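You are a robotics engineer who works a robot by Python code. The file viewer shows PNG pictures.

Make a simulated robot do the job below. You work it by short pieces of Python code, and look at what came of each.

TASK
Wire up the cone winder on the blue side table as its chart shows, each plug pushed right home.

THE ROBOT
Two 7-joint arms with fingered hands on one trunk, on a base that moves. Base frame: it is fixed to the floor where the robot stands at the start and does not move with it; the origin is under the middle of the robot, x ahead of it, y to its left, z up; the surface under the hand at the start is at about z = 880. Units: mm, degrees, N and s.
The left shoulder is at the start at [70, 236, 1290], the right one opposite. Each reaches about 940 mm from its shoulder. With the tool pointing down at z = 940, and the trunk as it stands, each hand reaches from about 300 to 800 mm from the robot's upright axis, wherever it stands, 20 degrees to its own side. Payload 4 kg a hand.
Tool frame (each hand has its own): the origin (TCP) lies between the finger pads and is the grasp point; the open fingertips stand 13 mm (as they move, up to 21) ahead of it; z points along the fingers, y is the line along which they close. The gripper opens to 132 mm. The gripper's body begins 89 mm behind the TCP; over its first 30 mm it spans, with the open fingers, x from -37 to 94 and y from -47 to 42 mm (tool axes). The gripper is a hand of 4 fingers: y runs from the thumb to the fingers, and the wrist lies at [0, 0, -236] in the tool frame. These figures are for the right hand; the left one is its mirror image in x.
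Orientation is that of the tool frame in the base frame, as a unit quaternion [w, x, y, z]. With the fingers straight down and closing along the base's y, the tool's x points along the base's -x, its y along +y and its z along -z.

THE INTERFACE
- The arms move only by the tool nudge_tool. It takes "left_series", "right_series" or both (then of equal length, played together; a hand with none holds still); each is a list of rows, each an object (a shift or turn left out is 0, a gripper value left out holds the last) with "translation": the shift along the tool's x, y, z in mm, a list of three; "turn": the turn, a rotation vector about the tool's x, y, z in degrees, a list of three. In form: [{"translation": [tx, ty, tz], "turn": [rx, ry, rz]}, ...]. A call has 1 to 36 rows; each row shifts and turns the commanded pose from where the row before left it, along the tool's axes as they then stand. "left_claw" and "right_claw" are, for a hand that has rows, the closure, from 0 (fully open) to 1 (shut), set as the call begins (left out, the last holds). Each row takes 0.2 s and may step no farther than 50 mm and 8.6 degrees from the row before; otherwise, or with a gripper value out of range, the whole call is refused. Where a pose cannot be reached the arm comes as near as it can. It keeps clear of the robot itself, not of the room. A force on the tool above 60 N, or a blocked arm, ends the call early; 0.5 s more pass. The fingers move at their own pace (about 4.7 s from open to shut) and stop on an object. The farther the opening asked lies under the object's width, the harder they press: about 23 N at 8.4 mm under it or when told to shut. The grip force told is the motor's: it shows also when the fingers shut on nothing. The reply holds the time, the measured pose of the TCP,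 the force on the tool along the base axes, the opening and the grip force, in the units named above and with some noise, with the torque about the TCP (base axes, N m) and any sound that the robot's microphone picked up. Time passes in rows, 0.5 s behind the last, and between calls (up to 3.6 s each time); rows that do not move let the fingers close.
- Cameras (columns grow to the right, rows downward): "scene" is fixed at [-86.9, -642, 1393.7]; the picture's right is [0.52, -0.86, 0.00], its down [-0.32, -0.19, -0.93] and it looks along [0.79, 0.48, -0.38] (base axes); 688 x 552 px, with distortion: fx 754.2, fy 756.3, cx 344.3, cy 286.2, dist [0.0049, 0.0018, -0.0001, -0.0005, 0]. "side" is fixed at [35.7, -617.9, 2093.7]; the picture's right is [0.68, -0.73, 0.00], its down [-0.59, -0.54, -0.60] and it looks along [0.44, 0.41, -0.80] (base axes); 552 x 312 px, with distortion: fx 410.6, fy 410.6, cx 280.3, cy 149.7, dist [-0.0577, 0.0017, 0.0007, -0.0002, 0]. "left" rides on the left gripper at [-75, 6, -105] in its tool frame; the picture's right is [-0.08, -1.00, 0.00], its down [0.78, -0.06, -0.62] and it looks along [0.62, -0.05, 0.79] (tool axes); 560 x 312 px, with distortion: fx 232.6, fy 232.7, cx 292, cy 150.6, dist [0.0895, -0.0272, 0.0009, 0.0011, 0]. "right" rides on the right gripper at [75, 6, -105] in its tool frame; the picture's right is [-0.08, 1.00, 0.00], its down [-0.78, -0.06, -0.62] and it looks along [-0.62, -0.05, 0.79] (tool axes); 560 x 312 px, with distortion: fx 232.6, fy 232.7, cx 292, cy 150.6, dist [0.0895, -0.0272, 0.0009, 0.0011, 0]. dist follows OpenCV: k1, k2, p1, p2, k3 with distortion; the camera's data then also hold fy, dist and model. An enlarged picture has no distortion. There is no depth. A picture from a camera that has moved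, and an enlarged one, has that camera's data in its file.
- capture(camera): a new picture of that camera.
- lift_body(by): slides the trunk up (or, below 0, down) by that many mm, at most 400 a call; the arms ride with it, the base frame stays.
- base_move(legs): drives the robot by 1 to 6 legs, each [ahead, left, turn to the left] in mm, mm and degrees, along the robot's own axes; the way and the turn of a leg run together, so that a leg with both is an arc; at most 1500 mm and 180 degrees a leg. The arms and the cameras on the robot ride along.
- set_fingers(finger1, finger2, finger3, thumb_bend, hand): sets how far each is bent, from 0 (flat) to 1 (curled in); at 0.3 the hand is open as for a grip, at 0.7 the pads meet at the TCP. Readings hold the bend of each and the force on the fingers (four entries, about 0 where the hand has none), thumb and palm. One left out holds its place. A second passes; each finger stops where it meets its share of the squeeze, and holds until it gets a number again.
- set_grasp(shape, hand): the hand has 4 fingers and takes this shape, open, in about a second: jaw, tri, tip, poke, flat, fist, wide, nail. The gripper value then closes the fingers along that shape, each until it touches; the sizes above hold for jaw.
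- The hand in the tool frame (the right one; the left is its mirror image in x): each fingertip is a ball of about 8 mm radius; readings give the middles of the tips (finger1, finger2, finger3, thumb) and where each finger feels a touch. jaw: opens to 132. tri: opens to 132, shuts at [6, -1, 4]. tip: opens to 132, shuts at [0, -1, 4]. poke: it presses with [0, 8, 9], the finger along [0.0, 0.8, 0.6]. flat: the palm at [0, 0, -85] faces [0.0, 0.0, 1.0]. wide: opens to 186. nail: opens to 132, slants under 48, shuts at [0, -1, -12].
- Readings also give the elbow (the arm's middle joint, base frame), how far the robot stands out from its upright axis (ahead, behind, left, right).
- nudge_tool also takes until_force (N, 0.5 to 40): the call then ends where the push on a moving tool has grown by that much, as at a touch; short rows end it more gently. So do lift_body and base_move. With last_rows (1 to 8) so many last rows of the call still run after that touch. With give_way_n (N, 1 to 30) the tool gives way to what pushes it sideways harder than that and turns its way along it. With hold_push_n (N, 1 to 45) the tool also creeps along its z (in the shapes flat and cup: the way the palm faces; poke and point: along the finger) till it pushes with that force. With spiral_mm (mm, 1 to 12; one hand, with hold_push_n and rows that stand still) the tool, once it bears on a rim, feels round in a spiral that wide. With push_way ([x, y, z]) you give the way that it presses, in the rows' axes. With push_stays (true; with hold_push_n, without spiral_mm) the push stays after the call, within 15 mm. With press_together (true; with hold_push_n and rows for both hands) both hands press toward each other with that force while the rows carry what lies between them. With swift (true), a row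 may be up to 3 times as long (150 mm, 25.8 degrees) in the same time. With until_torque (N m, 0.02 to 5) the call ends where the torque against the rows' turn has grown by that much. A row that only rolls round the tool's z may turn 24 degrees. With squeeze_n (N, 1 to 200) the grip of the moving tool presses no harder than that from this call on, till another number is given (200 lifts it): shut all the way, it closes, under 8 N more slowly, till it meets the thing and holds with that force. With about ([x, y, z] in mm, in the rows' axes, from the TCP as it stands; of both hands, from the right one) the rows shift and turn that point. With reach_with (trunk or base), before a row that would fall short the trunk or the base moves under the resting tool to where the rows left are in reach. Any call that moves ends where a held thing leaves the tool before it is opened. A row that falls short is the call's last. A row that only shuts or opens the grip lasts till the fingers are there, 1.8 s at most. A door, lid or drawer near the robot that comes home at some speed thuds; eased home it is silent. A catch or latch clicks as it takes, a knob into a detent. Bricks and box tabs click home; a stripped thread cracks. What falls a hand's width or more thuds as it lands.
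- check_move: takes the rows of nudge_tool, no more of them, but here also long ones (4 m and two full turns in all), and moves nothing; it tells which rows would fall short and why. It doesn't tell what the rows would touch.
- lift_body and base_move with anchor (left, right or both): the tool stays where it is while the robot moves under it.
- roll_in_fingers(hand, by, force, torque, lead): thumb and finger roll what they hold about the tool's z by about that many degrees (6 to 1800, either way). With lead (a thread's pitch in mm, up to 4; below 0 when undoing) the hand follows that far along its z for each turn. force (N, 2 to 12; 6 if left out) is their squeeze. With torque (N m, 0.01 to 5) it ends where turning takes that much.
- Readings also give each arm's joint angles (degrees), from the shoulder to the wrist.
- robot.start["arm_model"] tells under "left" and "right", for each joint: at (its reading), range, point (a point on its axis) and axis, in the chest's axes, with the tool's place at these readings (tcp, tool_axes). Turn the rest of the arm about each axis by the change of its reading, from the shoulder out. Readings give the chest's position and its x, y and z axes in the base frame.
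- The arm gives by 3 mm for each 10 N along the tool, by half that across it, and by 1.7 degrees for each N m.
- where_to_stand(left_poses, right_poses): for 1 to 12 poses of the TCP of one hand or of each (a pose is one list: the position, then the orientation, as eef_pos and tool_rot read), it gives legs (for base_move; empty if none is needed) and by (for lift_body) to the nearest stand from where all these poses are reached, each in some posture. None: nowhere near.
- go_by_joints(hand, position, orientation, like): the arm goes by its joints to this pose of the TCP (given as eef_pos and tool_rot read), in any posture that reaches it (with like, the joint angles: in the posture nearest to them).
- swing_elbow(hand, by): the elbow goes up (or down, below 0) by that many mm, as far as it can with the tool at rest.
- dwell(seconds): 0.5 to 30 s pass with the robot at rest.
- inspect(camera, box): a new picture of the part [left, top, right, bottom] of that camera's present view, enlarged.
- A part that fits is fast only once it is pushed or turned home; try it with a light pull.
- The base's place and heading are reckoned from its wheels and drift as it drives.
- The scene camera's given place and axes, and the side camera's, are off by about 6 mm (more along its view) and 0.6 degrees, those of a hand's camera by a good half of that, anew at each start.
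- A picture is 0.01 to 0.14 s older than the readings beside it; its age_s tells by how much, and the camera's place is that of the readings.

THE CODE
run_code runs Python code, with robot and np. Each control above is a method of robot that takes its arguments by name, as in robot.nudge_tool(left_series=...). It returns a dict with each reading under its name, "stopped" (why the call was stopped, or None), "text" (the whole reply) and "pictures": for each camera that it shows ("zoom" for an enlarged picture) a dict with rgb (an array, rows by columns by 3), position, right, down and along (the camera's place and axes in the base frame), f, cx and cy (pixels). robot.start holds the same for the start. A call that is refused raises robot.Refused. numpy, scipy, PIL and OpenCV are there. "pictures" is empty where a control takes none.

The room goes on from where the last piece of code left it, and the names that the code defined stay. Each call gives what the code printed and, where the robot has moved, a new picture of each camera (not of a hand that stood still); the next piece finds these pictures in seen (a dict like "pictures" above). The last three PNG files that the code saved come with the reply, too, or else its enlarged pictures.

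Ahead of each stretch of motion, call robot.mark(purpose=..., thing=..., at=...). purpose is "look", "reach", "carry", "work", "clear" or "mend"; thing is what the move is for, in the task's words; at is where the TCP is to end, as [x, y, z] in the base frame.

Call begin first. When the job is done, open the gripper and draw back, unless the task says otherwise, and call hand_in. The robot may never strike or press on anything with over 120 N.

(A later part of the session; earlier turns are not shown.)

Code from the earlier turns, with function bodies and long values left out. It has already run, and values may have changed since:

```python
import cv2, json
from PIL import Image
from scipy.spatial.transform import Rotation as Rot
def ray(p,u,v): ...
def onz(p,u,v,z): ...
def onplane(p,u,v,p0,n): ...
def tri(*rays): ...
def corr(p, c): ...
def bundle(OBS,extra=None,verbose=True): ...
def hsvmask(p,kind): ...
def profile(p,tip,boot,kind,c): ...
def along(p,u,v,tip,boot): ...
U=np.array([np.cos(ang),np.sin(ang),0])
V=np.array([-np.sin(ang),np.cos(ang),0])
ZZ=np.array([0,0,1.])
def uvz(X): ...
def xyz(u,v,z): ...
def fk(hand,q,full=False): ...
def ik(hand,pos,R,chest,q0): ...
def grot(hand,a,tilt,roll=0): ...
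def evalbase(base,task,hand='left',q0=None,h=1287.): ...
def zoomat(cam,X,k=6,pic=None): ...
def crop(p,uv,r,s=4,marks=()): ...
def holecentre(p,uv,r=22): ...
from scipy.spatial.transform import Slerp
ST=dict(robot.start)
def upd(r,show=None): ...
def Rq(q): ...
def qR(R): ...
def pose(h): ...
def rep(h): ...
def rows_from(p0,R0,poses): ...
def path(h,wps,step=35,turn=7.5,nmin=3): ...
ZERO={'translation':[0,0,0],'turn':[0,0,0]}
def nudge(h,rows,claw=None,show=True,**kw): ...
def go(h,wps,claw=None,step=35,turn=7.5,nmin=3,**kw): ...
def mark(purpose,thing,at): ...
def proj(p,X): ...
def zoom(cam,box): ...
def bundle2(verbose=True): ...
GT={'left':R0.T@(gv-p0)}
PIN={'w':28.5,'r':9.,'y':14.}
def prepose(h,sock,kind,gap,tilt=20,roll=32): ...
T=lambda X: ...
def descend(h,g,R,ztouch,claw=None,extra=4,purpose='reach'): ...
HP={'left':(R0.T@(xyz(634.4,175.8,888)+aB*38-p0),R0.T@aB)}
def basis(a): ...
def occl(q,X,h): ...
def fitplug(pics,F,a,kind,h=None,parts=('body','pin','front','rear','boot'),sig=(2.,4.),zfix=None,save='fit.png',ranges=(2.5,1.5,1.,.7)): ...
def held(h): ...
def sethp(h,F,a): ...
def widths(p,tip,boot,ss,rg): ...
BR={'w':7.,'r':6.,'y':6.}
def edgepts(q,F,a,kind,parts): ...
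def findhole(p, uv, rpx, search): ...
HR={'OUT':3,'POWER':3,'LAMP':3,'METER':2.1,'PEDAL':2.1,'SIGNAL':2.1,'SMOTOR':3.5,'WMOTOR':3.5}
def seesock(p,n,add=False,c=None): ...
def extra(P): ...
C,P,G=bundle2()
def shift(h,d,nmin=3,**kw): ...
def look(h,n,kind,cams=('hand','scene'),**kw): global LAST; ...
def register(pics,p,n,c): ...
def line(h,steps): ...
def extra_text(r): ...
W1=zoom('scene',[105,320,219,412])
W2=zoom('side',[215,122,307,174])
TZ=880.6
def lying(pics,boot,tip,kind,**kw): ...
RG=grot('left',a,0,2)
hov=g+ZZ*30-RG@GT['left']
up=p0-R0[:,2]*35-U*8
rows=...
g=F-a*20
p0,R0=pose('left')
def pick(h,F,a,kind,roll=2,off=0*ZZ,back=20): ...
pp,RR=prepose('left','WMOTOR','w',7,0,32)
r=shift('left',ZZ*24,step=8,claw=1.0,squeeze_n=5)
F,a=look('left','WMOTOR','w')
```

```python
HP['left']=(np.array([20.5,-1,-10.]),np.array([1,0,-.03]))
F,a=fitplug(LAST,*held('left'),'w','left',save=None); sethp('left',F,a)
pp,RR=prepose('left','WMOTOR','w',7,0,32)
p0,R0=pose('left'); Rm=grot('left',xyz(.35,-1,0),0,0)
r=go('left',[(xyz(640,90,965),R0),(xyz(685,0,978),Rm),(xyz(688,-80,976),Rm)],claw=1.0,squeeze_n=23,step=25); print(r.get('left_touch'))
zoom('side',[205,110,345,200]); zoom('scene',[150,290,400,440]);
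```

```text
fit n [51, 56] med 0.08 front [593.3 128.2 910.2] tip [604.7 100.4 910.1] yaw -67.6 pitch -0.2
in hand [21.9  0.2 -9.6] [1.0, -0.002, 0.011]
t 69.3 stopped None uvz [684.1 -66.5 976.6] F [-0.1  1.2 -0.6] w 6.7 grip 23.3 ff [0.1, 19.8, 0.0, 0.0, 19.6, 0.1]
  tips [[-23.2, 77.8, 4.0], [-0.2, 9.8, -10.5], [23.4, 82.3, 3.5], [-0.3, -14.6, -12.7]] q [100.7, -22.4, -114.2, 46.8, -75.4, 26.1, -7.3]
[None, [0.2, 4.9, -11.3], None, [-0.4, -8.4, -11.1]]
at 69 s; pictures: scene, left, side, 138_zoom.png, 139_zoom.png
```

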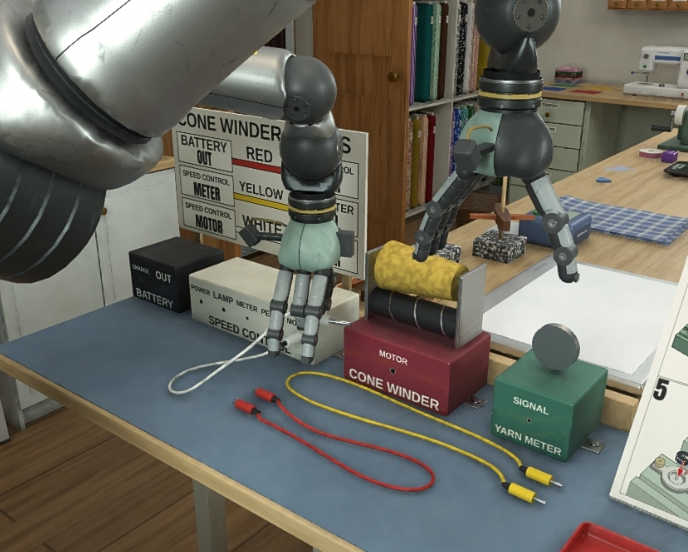

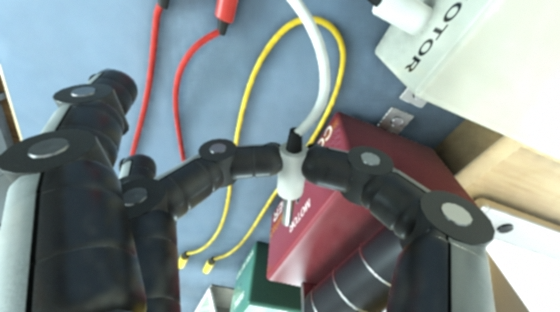

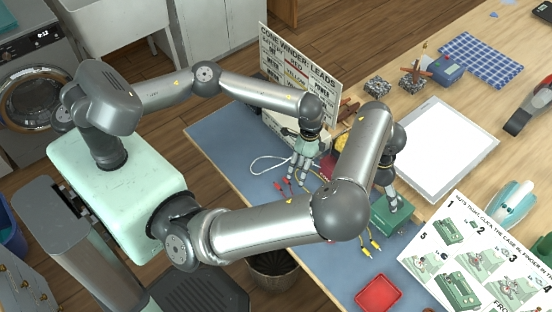

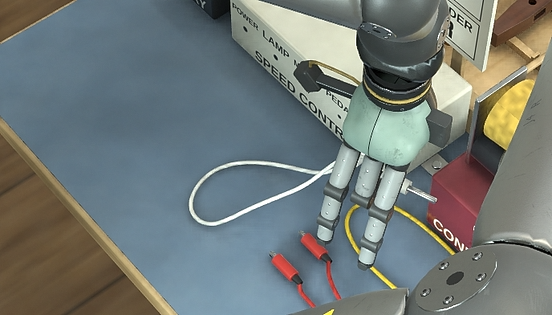

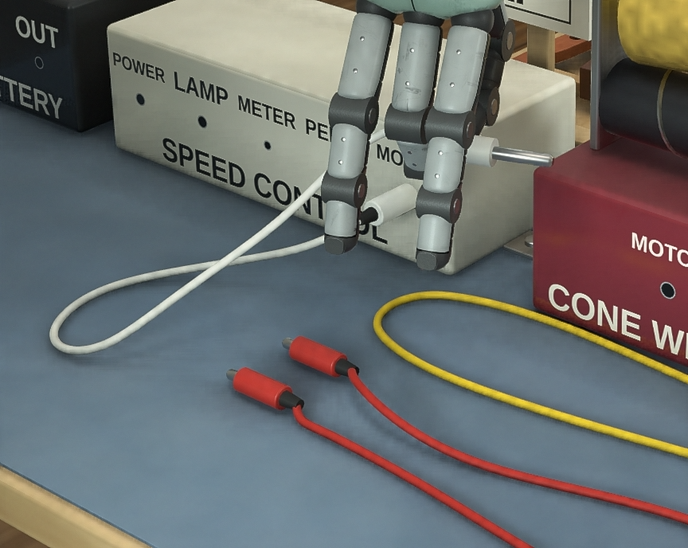

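```python
print([l for l in r['text'].split('\n') if not l.startswith(('left_','right_'))])
F,a=look('left','WMOTOR','w',save=None)
pp,RR=prepose('left','WMOTOR','w',7,0,34); p0,R0=pose('left')
rows=path('left',[(xyz(676,-150,955),Slerp([0,1],Rot.from_matrix([R0,RR]))(.7).as_matrix()),(pp,RR)],step=22)
c=robot.check_move(left_series=rows+[{'translation':(RR.T@U*45).tolist()}]); print(c['text']); print(pp+U*45+RR@np.array(ST['left_fingertips'][1]))
```

```text
['t: 69.3', 'left hand out of reach, approached as far as the arm can: row 13 (row 13: joint 2 at its end (1 is at the shoulder); short by 5.0 mm and 0.0 degrees)', "left joints allow a turn about the tool's z of: [170.0, -180.0]", 'trunk travel left (down, up): [-768.0, 172.0]', 'robot x, y, heading: [109.3, 0.5, -0.1]', 'stands out: [633.0, 288.0, 308.0, 553.0]', 'chest position: [114.1, -1.7, 1288.2]', 'chest axes: [[1.0, 0.0008, -0.0037], [-0.0007, 1.0, 0.0021], [0.0037, -0.0021, 1.0]]']
fit n [51, 40] med 0.08 front [692.  -85.5 986.3] tip [ 701.9 -113.8  986.2] yaw -70.7 pitch -0.1
in hand [20.5 -1.2 -9.7] [1.0, -0.001, 0.002]
left hand would fall short: row 2 (row 2: joint 2 at its end (1 is at the shoulder); short by 4.0 mm and 1.0 degrees; another posture of the arm reaches the last pose; with reach_with the robot looks for a place from which the rows are in reach)
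left fingertips at the last pose, as now bent (base frame): [[664.0, -319.0, 954.0], [695.0, -258.0, 928.0], [709.0, -328.0, 957.0], [697.0, -237.0, 916.0]]
[ 693.8 -257.   927. ]
at 69 s; pictures: scene, side, 141_zoom.png, 142_zoom.png
```

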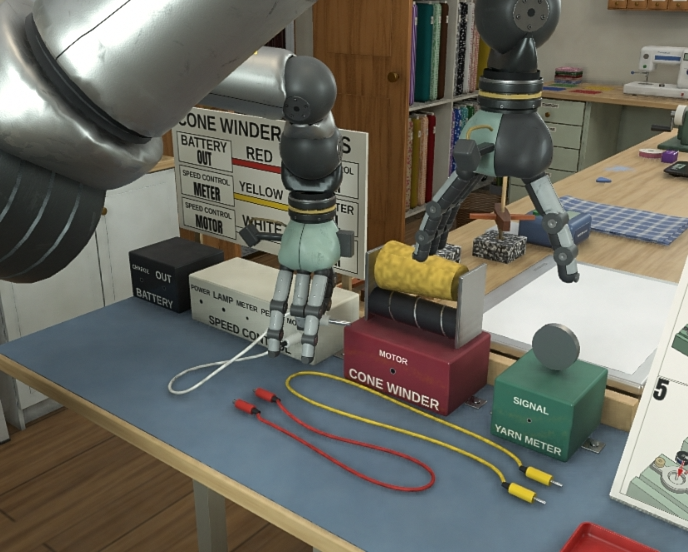

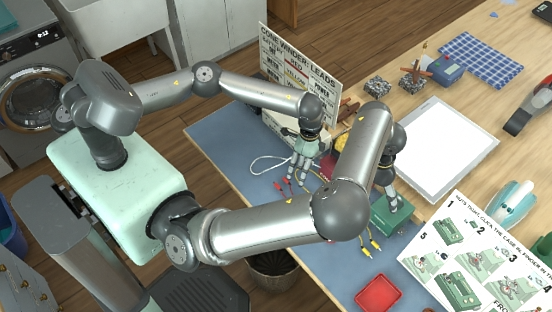

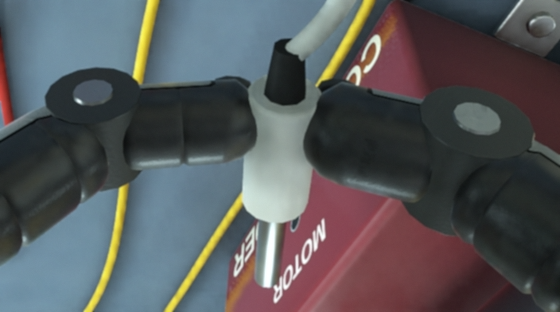

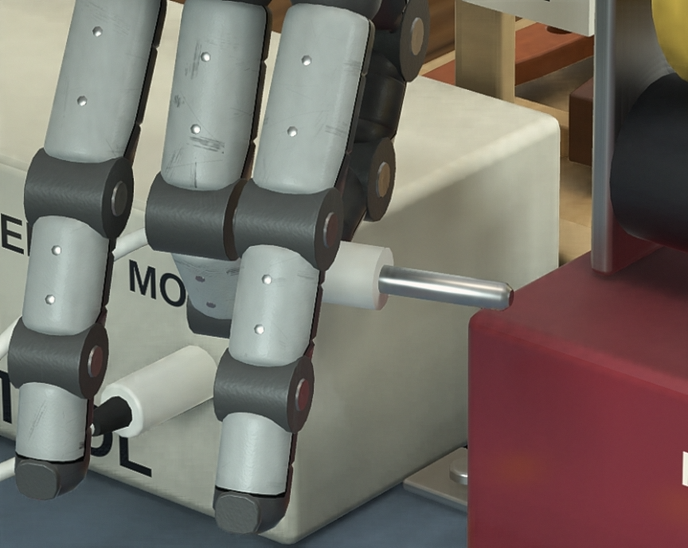

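```python
def tcp_at(h,n,tilt,roll,gap=0):
    R=grot(h,U,tilt,roll); return (n,P[n]-U*(20+gap)-R@np.array([0,-1,-10.]),R)
for b in([110,0,0],[150,0,0],[165,0,0]):
    evalbase(b,[tcp_at('left','WMOTOR',0,32),tcp_at('left','WMOTOR',0,32,37)],'left',ST['left_joint angles'])
    evalbase(b,[('rB',xyz(625,-38,880),grot('right',V,0)),tcp_at('right','POWER',0,30),tcp_at('right','OUT',0,30),tcp_at('right','OUT',12,35)],'right',[85,43,-102,106,-57,0,-22])
```

```text
[110, 0, 0]
  WMOTOR [  84.1  -16.4 -107.    41.2  -47.9   25.8   60.6] 0.0 elbow [ 502.4  110.3 1245.9]
  WMOTOR [ 81.3  -9.5 -98.   55.5 -52.3  13.2  60.9] 0.0 elbow [ 513.1  148.7 1233. ]
 right tcp [ 620.4 -403.7 1138.9]
   OUT 116   POW 136   SM 185   WM 157   SIG 166
[110, 0, 0]
  rB [  97.7   23.  -118.9   99.1  -63.3    3.3   -8. ] 0.0 elbow [ 509.5 -344.7 1318.4]
  POWER [ 82.1   4.7 -96.5  60.4 -53.1  10.4  64.6] 0.0 elbow [ 525.2 -231.7 1237.2]
  OUT [  84.4  -15.1 -107.7   36.7  -47.5   22.8   69. ] 0.0 elbow [ 505.4 -114.8 1247.1]
  OUT [ 72.6  -3.1 -84.   57.5 -48.5 -12.3  59.6] 0.0 elbow [ 510.8 -184.2 1188.4]
 right tcp [ 620.4 -403.7 1138.9]
   OUT 116   POW 136   SM 185   WM 157   SIG 166
[150, 0, 0]
  WMOTOR [ 81.1 -10.  -97.9  55.5 -52.3  12.9  61.2] 0.0 elbow [ 552.2  145.8 1232.5]
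  WMOTOR [ 79.8  -5.6 -95.9  67.4 -52.5   6.1  65.8] 0.0 elbow [ 557.   171.9 1224.9]
 right tcp [ 660.4 -403.7 1138.9]
   OUT 109   POW 130   SM 184   WM 181   SIG 183
[150, 0, 0]
  rB [  98.3   25.  -119.3  107.8  -63.2   -0.2   -2.2] 0.0 elbow [ 545.2 -355.9 1321.1]
  POWER [ 81.2   9.4 -95.5  73.1 -52.7   4.2  70.1] 0.0 elbow [ 563.6 -260.2 1232.9]
  OUT [ 81.   -7.4 -95.9  52.7 -53.2   7.6  68.1] 0.0 elbow [ 556.  -158.1 1232.5]
  OUT [ 71.1   0.7 -84.4  69.3 -49.2 -18.1  65.2] 0.0 elbow [ 550.5 -207.1 1179.2]
 right tcp [ 660.4 -403.7 1138.9]
   OUT 109   POW 130   SM 184   WM 181   SIG 183
[165, 0, 0]
  WMOTOR [ 80.5  -8.4 -96.8  60.3 -52.5   9.9  62.9] 0.0 elbow [ 569.2  155.5 1229.1]
  WMOTOR [ 79.4  -4.6 -95.6  71.3 -52.5   3.9  67.6] 0.0 elbow [ 572.7  178.1 1222.4]
 right tcp [ 675.4 -403.7 1138.9]
   OUT 106   POW 128   SM 183   WM 190   SIG 189
[165, 0, 0]
  rB [  98.5   25.5 -119.4  110.8  -63.2   -1.4   -0.1] 0.0 elbow [ 559.  -358.9 1321.7]
  POWER [ 80.9  10.8 -95.3  77.2 -52.6   2.2  72. ] 0.0 elbow [ 577.6 -268.6 1231.4]
  OUT [ 80.5  -5.5 -95.   58.  -53.3   4.7  70.2] 0.0 elbow [ 573.  -169.7 1229.6]
  OUT [ 70.7   1.8 -84.7  73.1 -49.5 -20.   67.2] 0.0 elbow [ 565.  -213.6 1176.4]
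 right tcp [ 675.4 -403.7 1138.9]
   OUT 106   POW 128   SM 183   WM 190   SIG 189
at 69 s; pictures: none, as the robot has not moved
```

```python
sl=Slerp([0,1],Rot.from_matrix([R0,RR]))
rows=path('left',[(xyz(676,-85,968),sl(.35).as_matrix()),(xyz(672,-148,945),sl(.8).as_matrix()),(pp,RR)],step=22)
c=robot.check_move(left_series=rows+[{'translation':(RR.T@U*45).tolist()}]); print(c['text'][:300])
if 'every row' in c['text']:
    mark('carry','white lead plug',pp)
    r=nudge('left',rows); print([l for l in r['text'].split('\n') if 'reach' in l])
    r=upd(robot.set_fingers(finger1=0,finger3=0,hand='left'),'left')
    def aim(h,n,kind,cams=('scene',),c=None):
        global LAST
        F,a=held(h); pics=[zoom(h,[215,125,365,260])]+[zoomat(k,F-a*6,6) for k in cams]
        B=zoomat(h,P[n],6); q=corr(B,C[h]); sc=q['f']/((P[n]-q['position'])@q['along'])
        if c is None: c=findhole(B,proj(q,P[n]),HR[n]*sc,3.5*sc)
        register(pics+[B],B,n,c); im=B['rgb'].copy(); cv2.drawMarker(im,(int(round(c[0])),int(round(c[1]))),(0,255,0),cv2.MARKER_CROSS,9,1); Image.fromarray(im).save('b.png')
        F,a=fitplug(pics,F,a,kind,h); sethp(h,F,a); LAST=pics+[B]
        print('socket - tip',uvz(P[n]-F-a*PIN[kind])); return F,a
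    F,a=aim('left','WMOTOR','w')
```

```text
every row is in reach
left fingertips at the last pose, as now bent (base frame): [[664.0, -319.0, 954.0], [695.0, -258.0, 928.0], [710.0, -328.0, 957.0], [698.0, -237.0, 916.0]]
t 72.3 stopped None uvz [ 675.  -169.   913.9] F [ 0.2 -0.8  0.4] w 6.7 grip 23.6 ff [0.0, 19.8, 0.0, 0.1, 19.8, 0.0]
  tips [[-23.2, 77.8, 4.0], [-0.2, 9.8, -10.5], [23.4, 82.3, 3.5], [-0.3, -14.6, -12.7]] q [76.4, -6.8, -88.7, 57.3, -56.6, 7.0, 54.7]
[]
t 73.1 stopped None uvz [ 675.  -168.7  913.9] F [-0.4 -0.   0.1] w 101.8 grip 20.6 ff [0.0, 20.5, 0.0, 0.0, 20.4, 0.1]
  tips [[-22.7, 100.1, -10.4], [-0.2, 9.8, -10.5], [22.8, 98.3, -9.3], [-0.3, -14.6, -12.7]] q [76.4, -6.7, -88.7, 57.3, -56.6, 7.0, 54.6]
cam shift [-0.3 -0.8 -0. ]
fit n [54, 38] med 0.08 front [ 695.2 -161.7  921.3] tip [ 725.2 -161.6  921.2] yaw 0.0 pitch -0.3
in hand [ 20.2  -1.7 -10.2] [1.0, -0.006, 0.001]
socket - tip [ 7.5 -0.2 -1. ]
at 73 s; pictures: scene, left, side, b.png, fit.png
```

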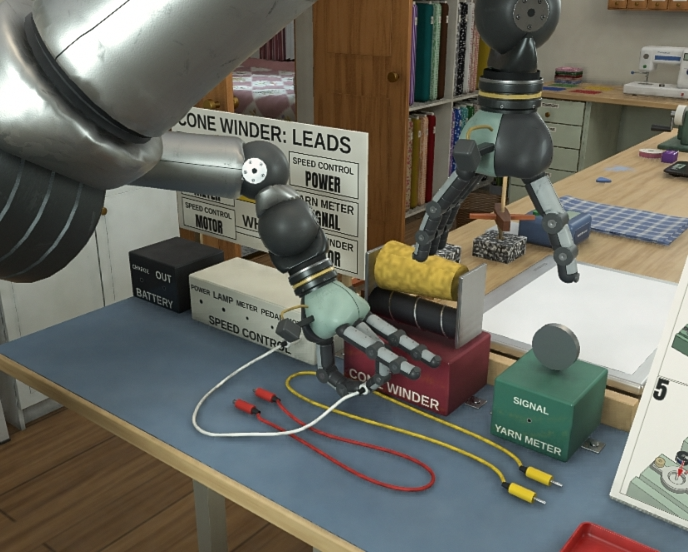

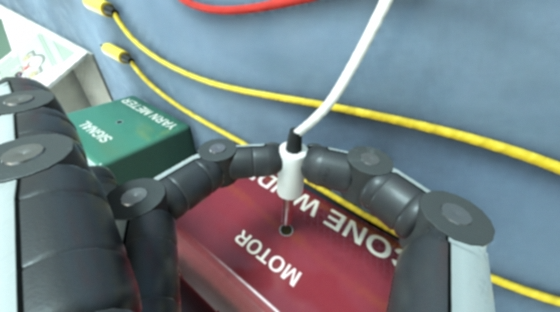

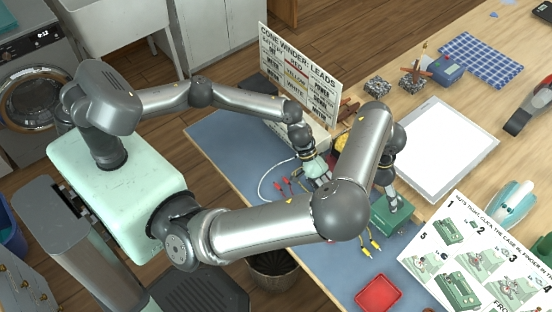

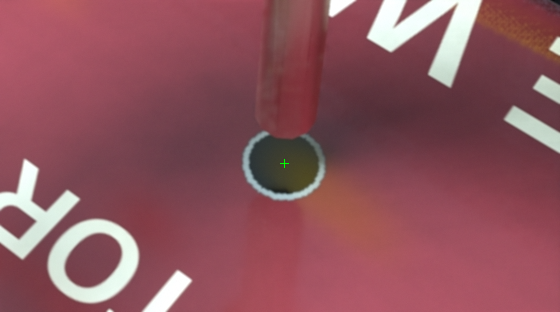

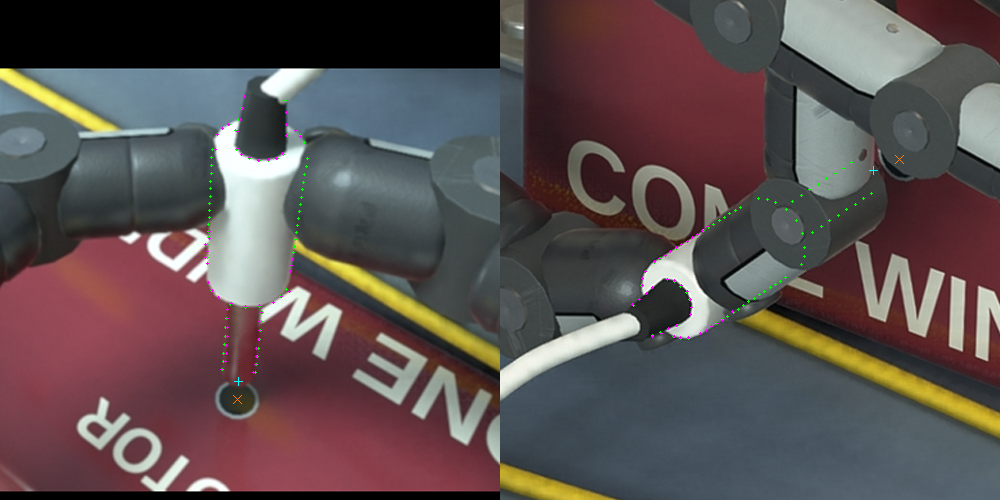

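```python
mark('work','white lead plug',pose('left')[0]+U*38)
r=nudge('left',line('left',[xyz(2,-.2,-1.),U*2,U*1.5]+[U*1.]*4+[U*2.5]*5),until_force=6); extra_text(r)
if not ST['stopped']:
    r=nudge('left',line('left',[U*2]*3+[U*1.3]*11),until_force=24); extra_text(r)
def seat(h,n,kind,gap=0,cams=('scene',),save='fit.png'):
    F,a=fitplug([zoom(h,[222,105,362,229])]+[zoomat(k,P[n]-U*12,6) for k in cams],P[n]-U*gap,U,kind,h,parts=('body','rear','boot'),save=save); sethp(h,F,a); print('gap',round((P[n]-F)@U,1)); return F,a
F,a=seat('left','WMOTOR','w')
```

```text
t 76.2 stopped stopped in row 12 (left hand): the force on the tool changed by as much as was asked; the commanded pose now lies on the row's line, as far along as the tool got uvz [ 693.8 -169.7  911.3] F [-2.4  1.5 -0.8] w 101.0 grip 20.7 ff [0.1, 20.3, 0.0, 0.1, 22.0, 0.1]
  tips [[-23.4, 99.1, -8.9], [-0.2, 9.8, -10.5], [22.6, 101.5, -10.4], [-0.3, -14.6, -12.7]] q [77.4, -10.3, -90.1, 49.3, -56.6, 10.4, 51.7]
[]
fit n [26, 6] med 0.15 front [ 732.7 -163.7  918.7] tip [ 762.6 -164.9  916.2] yaw -2.2 pitch -4.7
in hand [39.  -0.9 -9.3] [0.995, -0.017, 0.095]
gap -0.0
at 76 s; pictures: scene, left, side, fit.png
```

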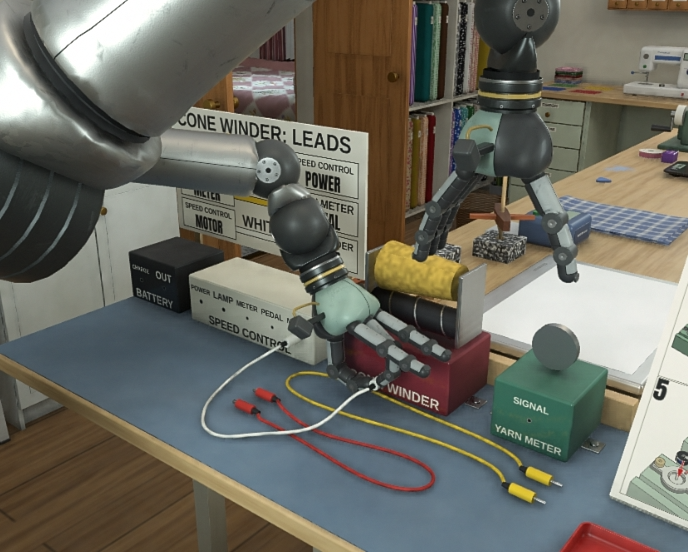

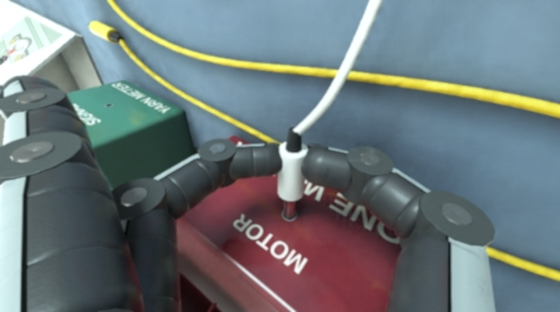

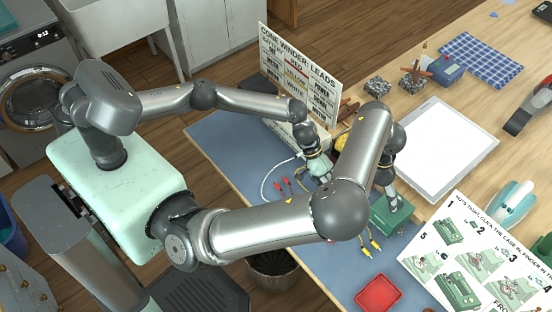

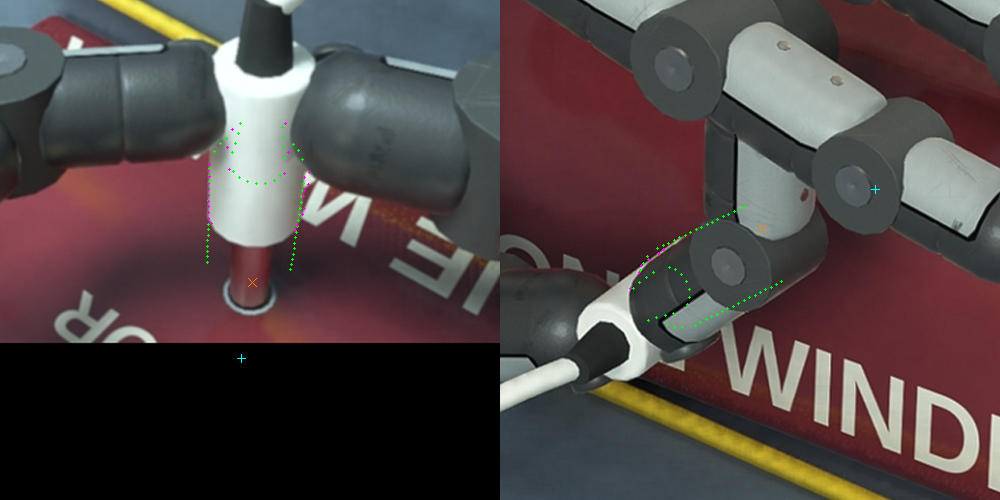

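```python
HP['left']=(np.array([20.2,-1.7,-10.2]),np.array([1,0,0.]))
print(ST['left_moment'],ST['left_ft_force'],ST.get('left_touch'),ST['chest position'])
pics=[zoom('left',[215,115,365,250]),zoomat('scene',held('left')[0]-U*8,6)]; B=zoomat('left',P['WMOTOR'],6)
F,a=fitplug(pics,*held('left'),'w','left'); sethp('left',F,a); Image.fromarray(B['rgb']).save('b.png'); print(proj(corr(B,C['left']),P['WMOTOR']))
Image.fromarray(zoomat('side',P['WMOTOR']+V*60+ZZ*40,6)['rgb']).save('c.png')
```

```text
[-0.02, -0.01, 0.06] [-2.2, 1.8, -0.8] [None, [0.2, 5.7, -10.7], None, [0.3, -8.0, -11.9]] [113.9, -2.5, 1288.4]
fit n [49, 35] med 0.12 front [ 715.5 -162.8  920.7] tip [ 745.4 -161.5  921.8] yaw 2.4 pitch 2.1
in hand [ 21.8  -0.5 -11.6] [0.999, -0.017, -0.05]
[279.7 159.2]
at 76 s; pictures: fit.png, b.png, c.png
```

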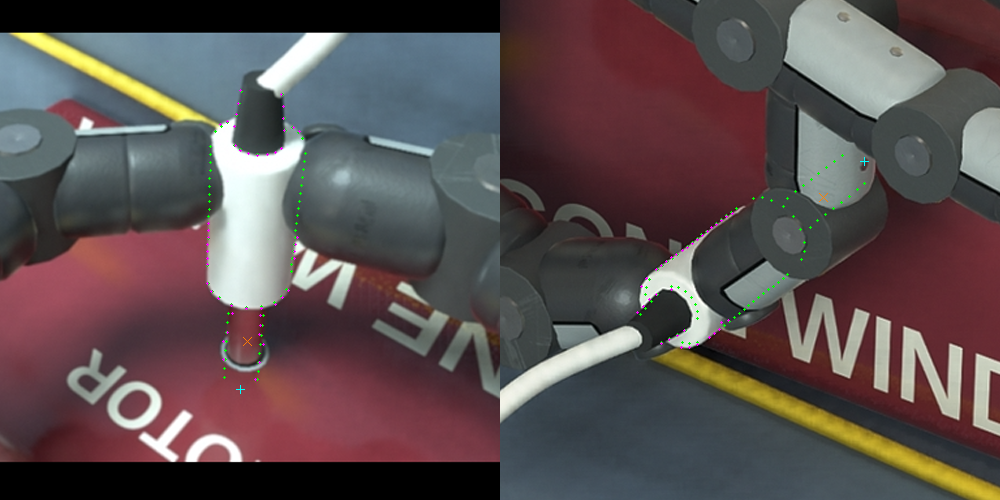

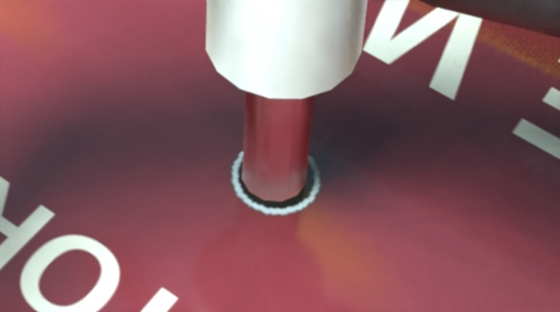

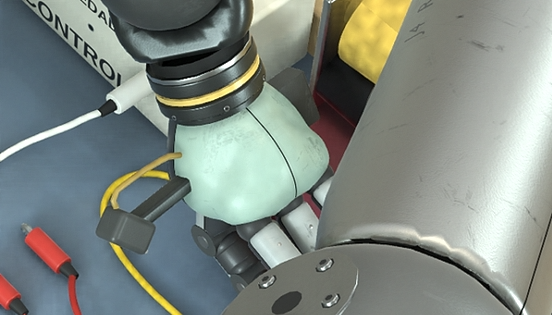

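```python
register(pics+[B],B,'WMOTOR',(276,178)); F,a=fitplug(pics,F,U,'w','left',save=None)
r=nudge('left',line('left',[xyz(.5,.6,-.1)]+[U*1.6]*6+[U*1.3]*10),until_force=20); extra_text(r); print(ST['left_moment'])
HP['left']=(np.array([20.2,-1.7,-10.2]),np.array([1,0,0.]))
F,a=seat('left','WMOTOR','w',gap=max(0,(P['WMOTOR']-held('left')[0])@U))
```

```text
cam shift [-1.1 -0.6 -1.3]
fit n [51, 43] med 0.09 front [ 713.5 -162.7  920.2] tip [ 743.4 -161.5  920.9] yaw 2.4 pitch 1.3
t 79.9 stopped None uvz [ 714.1 -169.   911. ] F [-12.9   3.8   1.5] w 100.9 grip 22.4 ff [0.0, 20.9, 0.0, 0.0, 23.2, 0.0]
  tips [[-23.4, 99.1, -8.9], [-0.2, 9.8, -10.5], [22.6, 101.5, -10.4], [-0.3, -14.6, -12.7]] q [78.8, -15.0, -92.6, 38.3, -56.7, 16.7, 47.9]
['heard: snap']
[-0.02, -0.05, 0.12]
fit n [32, 44] med 0.1 front [ 733.4 -161.3  919.9] tip [ 763.4 -160.6  920.2] yaw 1.4 pitch 0.7
in hand [ 19.2  -1.5 -11.7] [1.0, -0.016, -0.026]
gap -0.7
at 80 s; pictures: scene, left, side, fit.png
```

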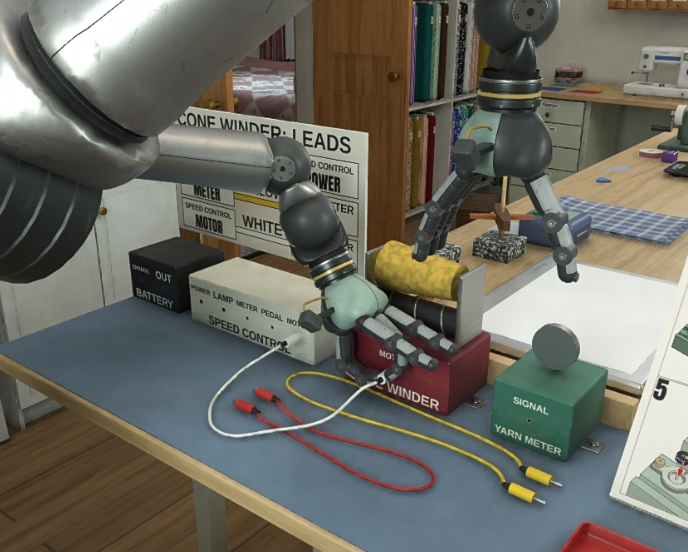

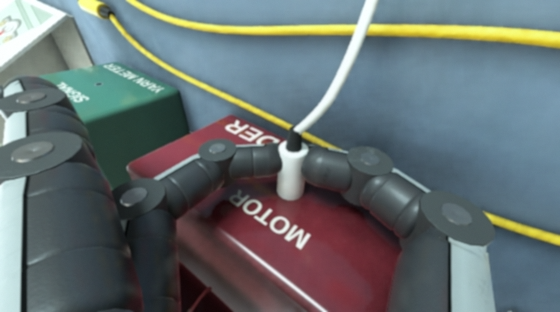

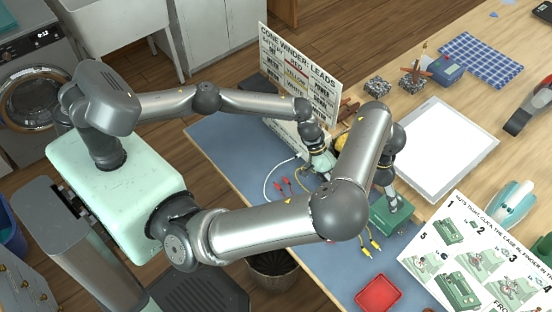

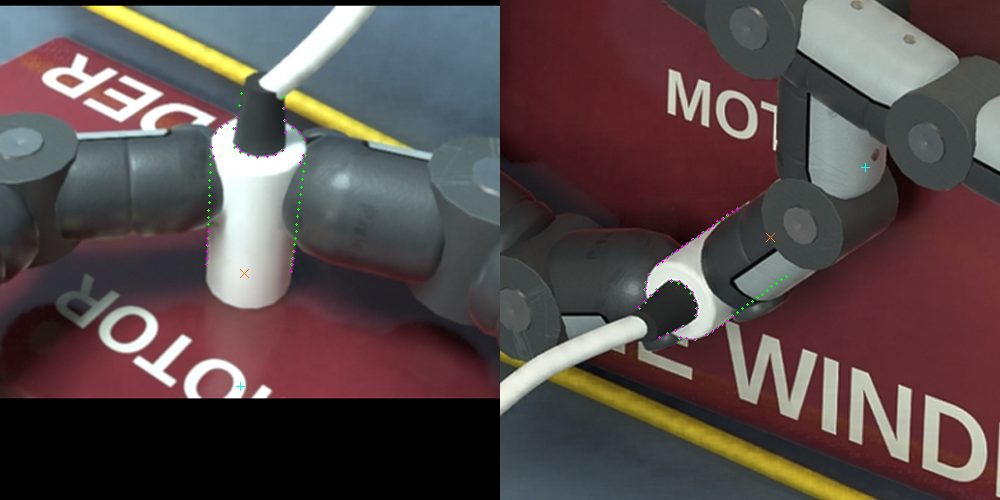

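```python
mark('work','white lead plug',pose('left')[0])
r=nudge('left',line('left',[xyz(-1.3,.15,0)]*4)); extra_text(r)
F,a=seat('left','WMOTOR','w',save=None)
```

```text
t 81.6 stopped None uvz [ 712.2 -168.2  911.7] F [ 1.8 -0.8  0. ] w 100.9 grip 20.3 ff [0.1, 21.2, 0.0, 0.0, 19.9, 0.0]
  tips [[-23.4, 99.1, -8.9], [-0.2, 9.8, -10.5], [22.6, 101.5, -10.4], [-0.3, -14.6, -12.7]] q [78.6, -13.6, -91.7, 41.2, -56.7, 14.9, 48.6]
[]
fit n [32, 39] med 0.12 front [ 733.5 -161.8  920.6] tip [ 763.5 -161.7  921.3] yaw 0.1 pitch 1.2
in hand [ 21.3  -0.4 -11. ] [1.0, 0.007, -0.018]
gap -0.8
at 82 s; pictures: scene, side, 167_zoom.png, 168_zoom.png
```

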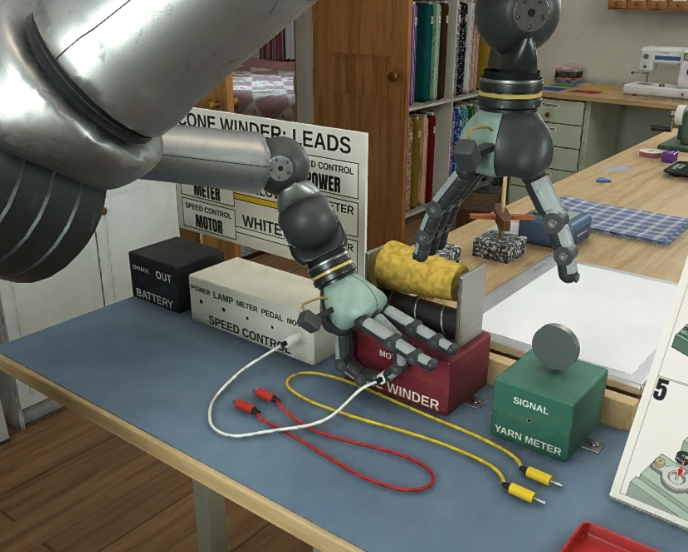

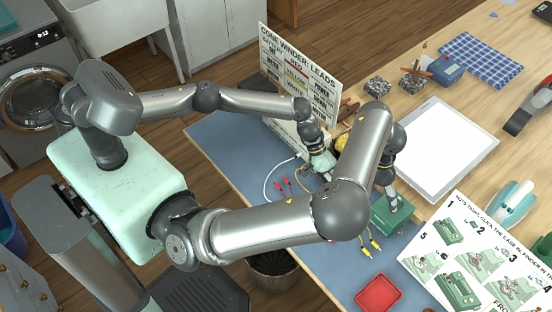

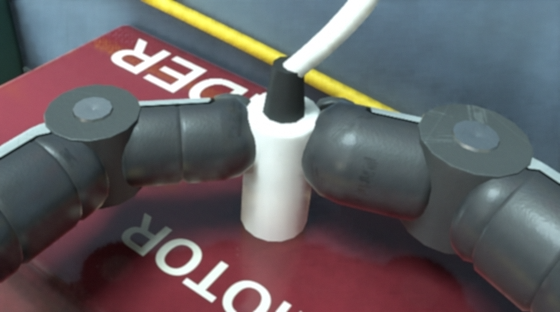

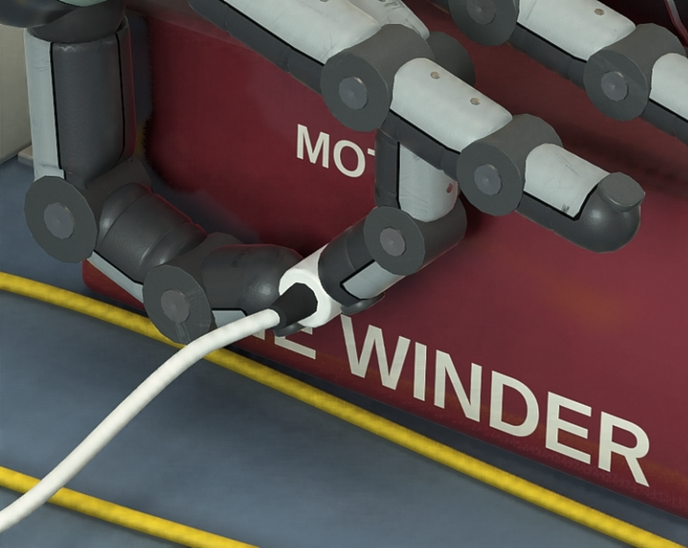

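```python
p0,R0=pose('left'); up=p0-R0[:,2]*35-U*8; RP=grot('left',xyz(np.cos(np.radians(50)),-np.sin(np.radians(50)),0),0,0); park=xyz(460,390,1110)
rows=[ZERO]*2+path('left',[(up,None),(xyz(620,-40,1030),Slerp([0,1],Rot.from_matrix([R0,RP]))(.2).as_matrix()),(park,RP)],step=40)
c=robot.check_move(left_series=rows); print(c['text'][:200])
if 'every row' in c['text']:
    mark('clear','white lead plug',park); r=nudge('left',rows,claw=0.83)
W1=zoom('scene',[190,350,330,460]); W2=zoom('side',[245,160,337,212]); zoomat('scene',P['WMOTOR'],6);
```

```text
every row is in reach
left fingertips at the last pose, as now bent (base frame): [[409.0, 296.0, 1119.0], [496.0, 326.0, 1121.0], [432.0, 257.0, 1120.0], [516.0, 339.0, 1123.0]]
t 88.1 stopped None uvz [ 460.5  389.8 1109.2] F [ 0.1 -0.1  0.4] w 23.7 grip 0.0 ff [0.1, 0.0, 0.1, 0.0, 0.1, 0.0]
  tips [[-23.2, 102.2, -11.5], [-0.2, 19.6, -10.7], [23.3, 102.5, -12.4], [0.3, -20.3, -12.1]] q [147.8, 62.1, -132.3, 129.4, -83.5, 25.4, 2.3]
at 88 s; pictures: scene, left, side, 172_zoom.png, 173_zoom.png, 174_zoom.png
```

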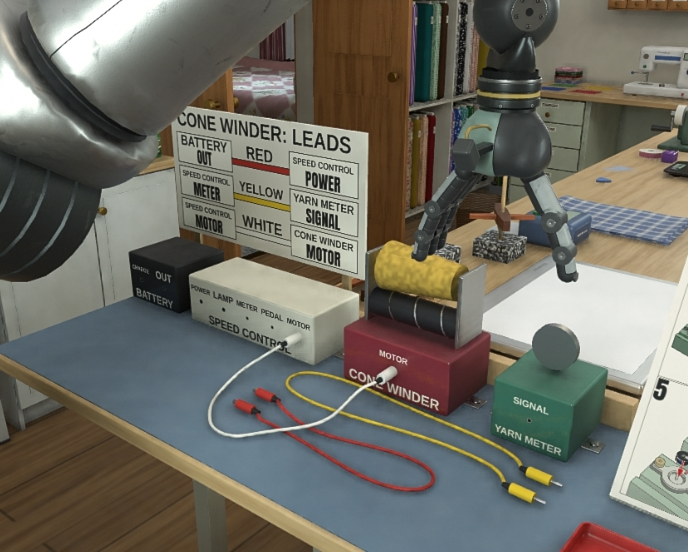

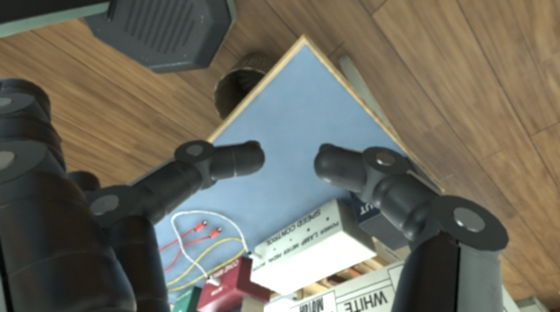

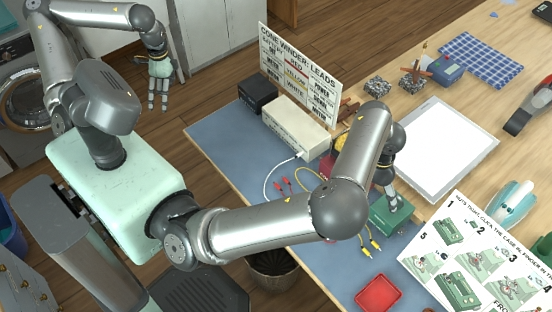

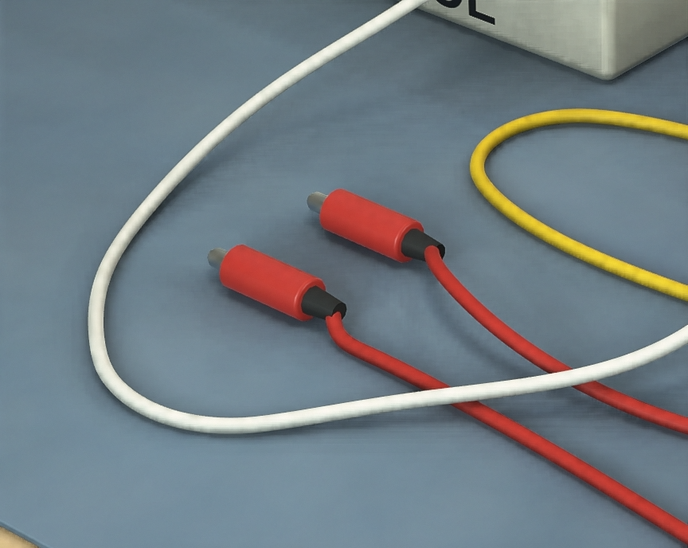

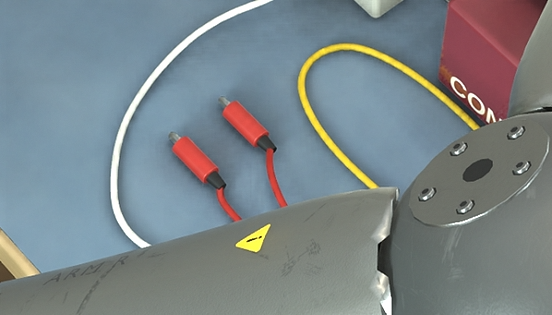

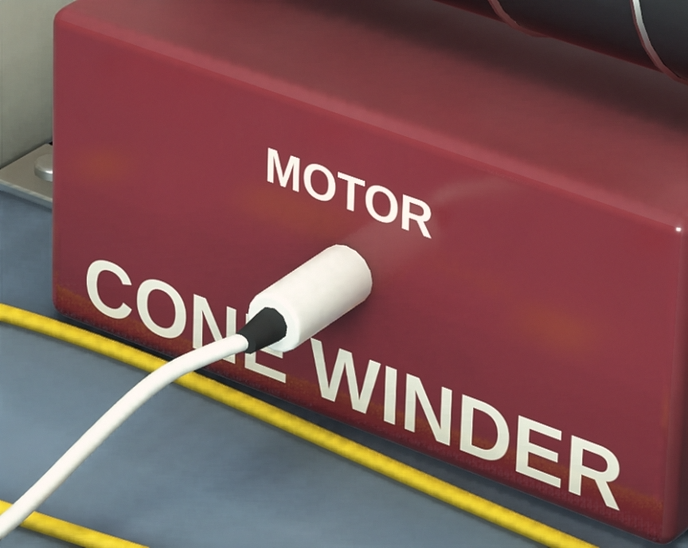

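```python
FB,aB=lying([W1,W2],(441,250),(310,199),'r',save=None); FA,aA=lying([W1,W2],(341,310),(211,256),'r',save=None)
RG=grot('right',aB,0,6); ch=np.array(ST['chest position']); q0=np.array(ST['right_joint angles'])
for z,dv in((1060,0),(1100,-60)):
    tp=FB-aB*20+V*dv; tp[2]=z
    q1,e=ik('right',tp,RG,ch,[98,23,-119,99,-63,3,-8]); print(z,q1,e)
    for t in np.linspace(0,1,7):
        p,R,pts=fk('right',q0+(q1-q0)*t,True); print('  ',uvz(p+ch),uvz(R[:,2]*100),'elbow',uvz(pts[3]+ch),'wrist',uvz(pts[5]+ch))
tp=FB-aB*20+ZZ*20
print(robot.check_move(right_series=path('right',[(tp+ZZ*120-V*60,RG),(tp,RG)]))['text'][:400])
```

```text
fit n [63, 66] med 0.08 front [624.7 -18.3 886.3] tip [624.7  -9.3 886.3] yaw 90.3 pitch -0.1
fit n [62, 66] med 0.09 front [586.9 -18.5 886.4] tip [586.9  -9.5 886.3] yaw 89.8 pitch -0.4
1060 [ 123.7   20.9 -124.1  100.8  -64.5   33.1   -7. ] 0.0008781347086213506
   [ 664.5 -325.2 1140.5] [   0.5    0.  -100. ] elbow [ 386.1 -419.8 1501.4] wrist [ 663.3 -325.2 1376.8]
   [ 617.2 -435.7 1123.3] [ 11.5  22.6 -96.7] elbow [ 285.6 -511.6 1444.8] wrist [ 590.2 -489.1 1351.9]
   [ 600.4 -395.  1044.8] [ 13.9  52.7 -83.8] elbow [ 261.8 -551.4 1331.8] wrist [ 567.6 -519.6 1242.9]
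   [ 618.  -244.  1005.2] [  0.4  73.9 -67.4] elbow [ 327.5 -533.2 1241.7] wrist [ 617.2 -418.6 1164.5]
   [ 611.8  -82.8 1019.6] [-23.3  72.  -65.3] elbow [ 435.3 -467.2 1237.3] wrist [ 666.9 -252.9 1174. ]
   [ 590.3   -3.2 1034.1] [-32.7  44.4 -83.4] elbow [ 511.3 -373.8 1325.8] wrist [ 667.7 -108.  1231.2]
   [ 624.8  -38.3 1060. ] [-10.5  -0.1 -99.5] elbow [ 502.5 -273.5 1461. ] wrist [ 649.5  -38.1 1295. ]
1100 [ 131.1   28.  -127.6  104.3  -67.5   36.6  -13.4] 0.000997105827824372
   [ 664.5 -325.2 1140.5] [   0.5    0.  -100. ] elbow [ 386.1 -419.8 1501.4] wrist [ 663.3 -325.2 1376.8]
   [ 613.5 -436.1 1132.1] [ 11.2  21.4 -97. ] elbow [ 282.2 -508.7 1451.8] wrist [ 587.  -486.7 1361.4]
   [ 593.1 -401.  1061.4] [ 13.8  51.2 -84.8] elbow [ 254.  -550.7 1344.9] wrist [ 560.6 -521.9 1261.8]
   [ 609.2 -262.1 1026. ] [  0.8  72.3 -69.1] elbow [ 314.8 -539.8 1259.5] wrist [ 607.3 -432.8 1189.4]
   [ 606.9 -116.7 1041.1] [-21.7  70.4 -67.6] elbow [ 417.4 -485.3 1258.2] wrist [ 658.1 -283.  1200.9]
   [ 593.3  -51.7 1060.4] [-30.3  43.2 -85. ] elbow [ 488.1 -405.7 1348.6] wrist [ 664.8 -153.8 1261.1]
   [ 624.8  -98.3 1100. ] [-10.5  -0.1 -99.5] elbow [ 473.  -319.2 1484.8] wrist [ 649.5  -98.1 1335. ]
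right hand would fall short: row 13, 14, 15, 16, 17 (row 13: joint 1, 2 at its end (1 is at the shoulder); short by 22.0 mm and 1.0 degrees; another posture of the arm reaches the last pose; with reach_with the robot looks for a place from which the rows are in reach)
right fingertips at the last pose, as now bent (base frame): [[538.0, -128.0, 910.0], [540.0, -105.0, 909.0], [543.0, -82.0, 909.0]
at 88 s; pictures: scene, side
```

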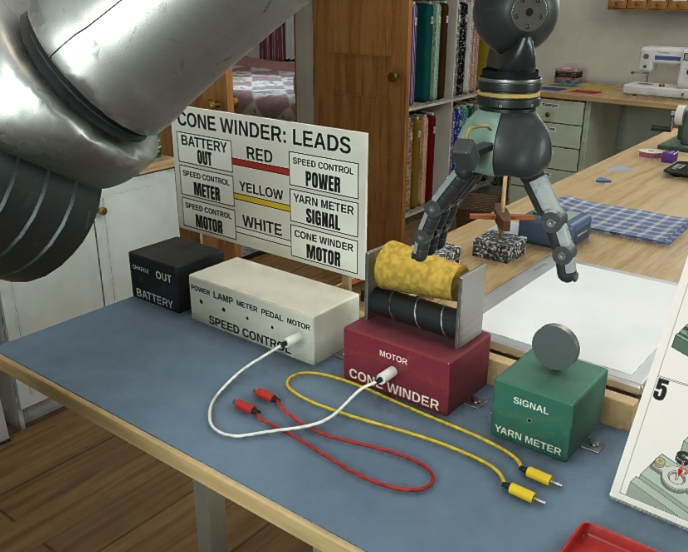

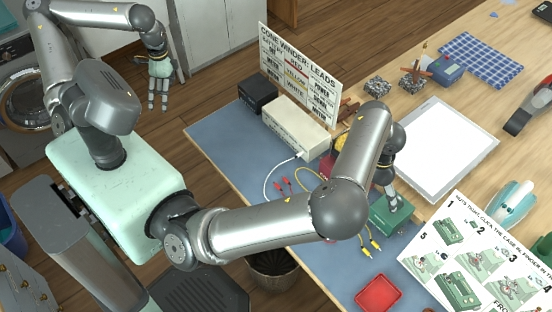

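```python
THING='red lead plug'
GT['right']=np.array([0,-.5,-11.8])
tp=FB-aB*20-V*15; tp[2]=1020
q1,e=ik('right',tp,RG,ch,[98,23,-119,99,-63,3,-8])
hov=FB-aB*20+ZZ*32-RG@GT['right']
mark('reach',THING,hov)
r=upd(robot.go_by_joints(hand='right',position=tp.tolist(),orientation=qR(RG),like=q1.tolist()),'right')
if not ST['stopped']:
    r=upd(robot.set_grasp(shape='nail',hand='right'))
    K0=robot.capture(camera='right')['pictures']['right']; K1=zoomat('right',(FA+FB)/2-V*10,4)
    r=go('right',[(hov,RG)],claw=0.85,step=9)
    K2=zoom('right',[200,60,380,200]); K3=zoomat('scene',FB-aB*20+ZZ*20,5); K4=zoom('right',[150,170,430,312])
    p0,R0=pose('right')
    for p in(K2,K3):
        q=corr(p,C[p['cam']]); print([proj(q,X) for X in(FB-aB*38,FB+aB*9,FA-aA*38)],[proj(q,p0+R0@np.array(ST['right_fingertips'][i])) for i in(1,3)])
```

```text
t 95.0 stopped None uvz [ 625.1  -52.4 1019.8] F [ 0.1 -0.1  0. ] w 131.8 grip 0.1 ff [0.2, 0.0, 0.1, 0.0, 0.0, 0.1]
  tips [[23.4, 75.1, 5.0], [0.0, 74.6, 4.7], [-23.4, 73.5, 6.0], [0.8, -74.1, 3.5]] q [119.2, 23.9, -123.6, 103.0, -64.5, 27.2, -7.3]
t 99.2 stopped None uvz [623.  -38.  906.5] F [0.4 0.6 0.2] w 20.3 grip 0.0 ff [0.1, 0.1, 0.0, 0.0, 0.0, 0.1]
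  tips [[23.2, 101.7, -11.8], [0.1, 17.0, -10.5], [-22.7, 102.0, -11.1], [-0.6, -20.2, -13.3]] q [106.5, 19.2, -127.4, 98.0, -57.5, 16.9, -6.5]
[array([273.1,  81.2]), array([287.6, 222.4]), array([420.8,  63.6])] [array([369.2, 206.1]), array([206.7, 225.9])]
[array([396.8, 362.7]), array([267.8, 307.4]), array([296.2, 423. ])] [array([294.9, 259.5]), array([390.4, 208.2])]
at 99 s; pictures: scene, right, side, 184_zoom.png, 185_zoom.png, 186_zoom.png
```

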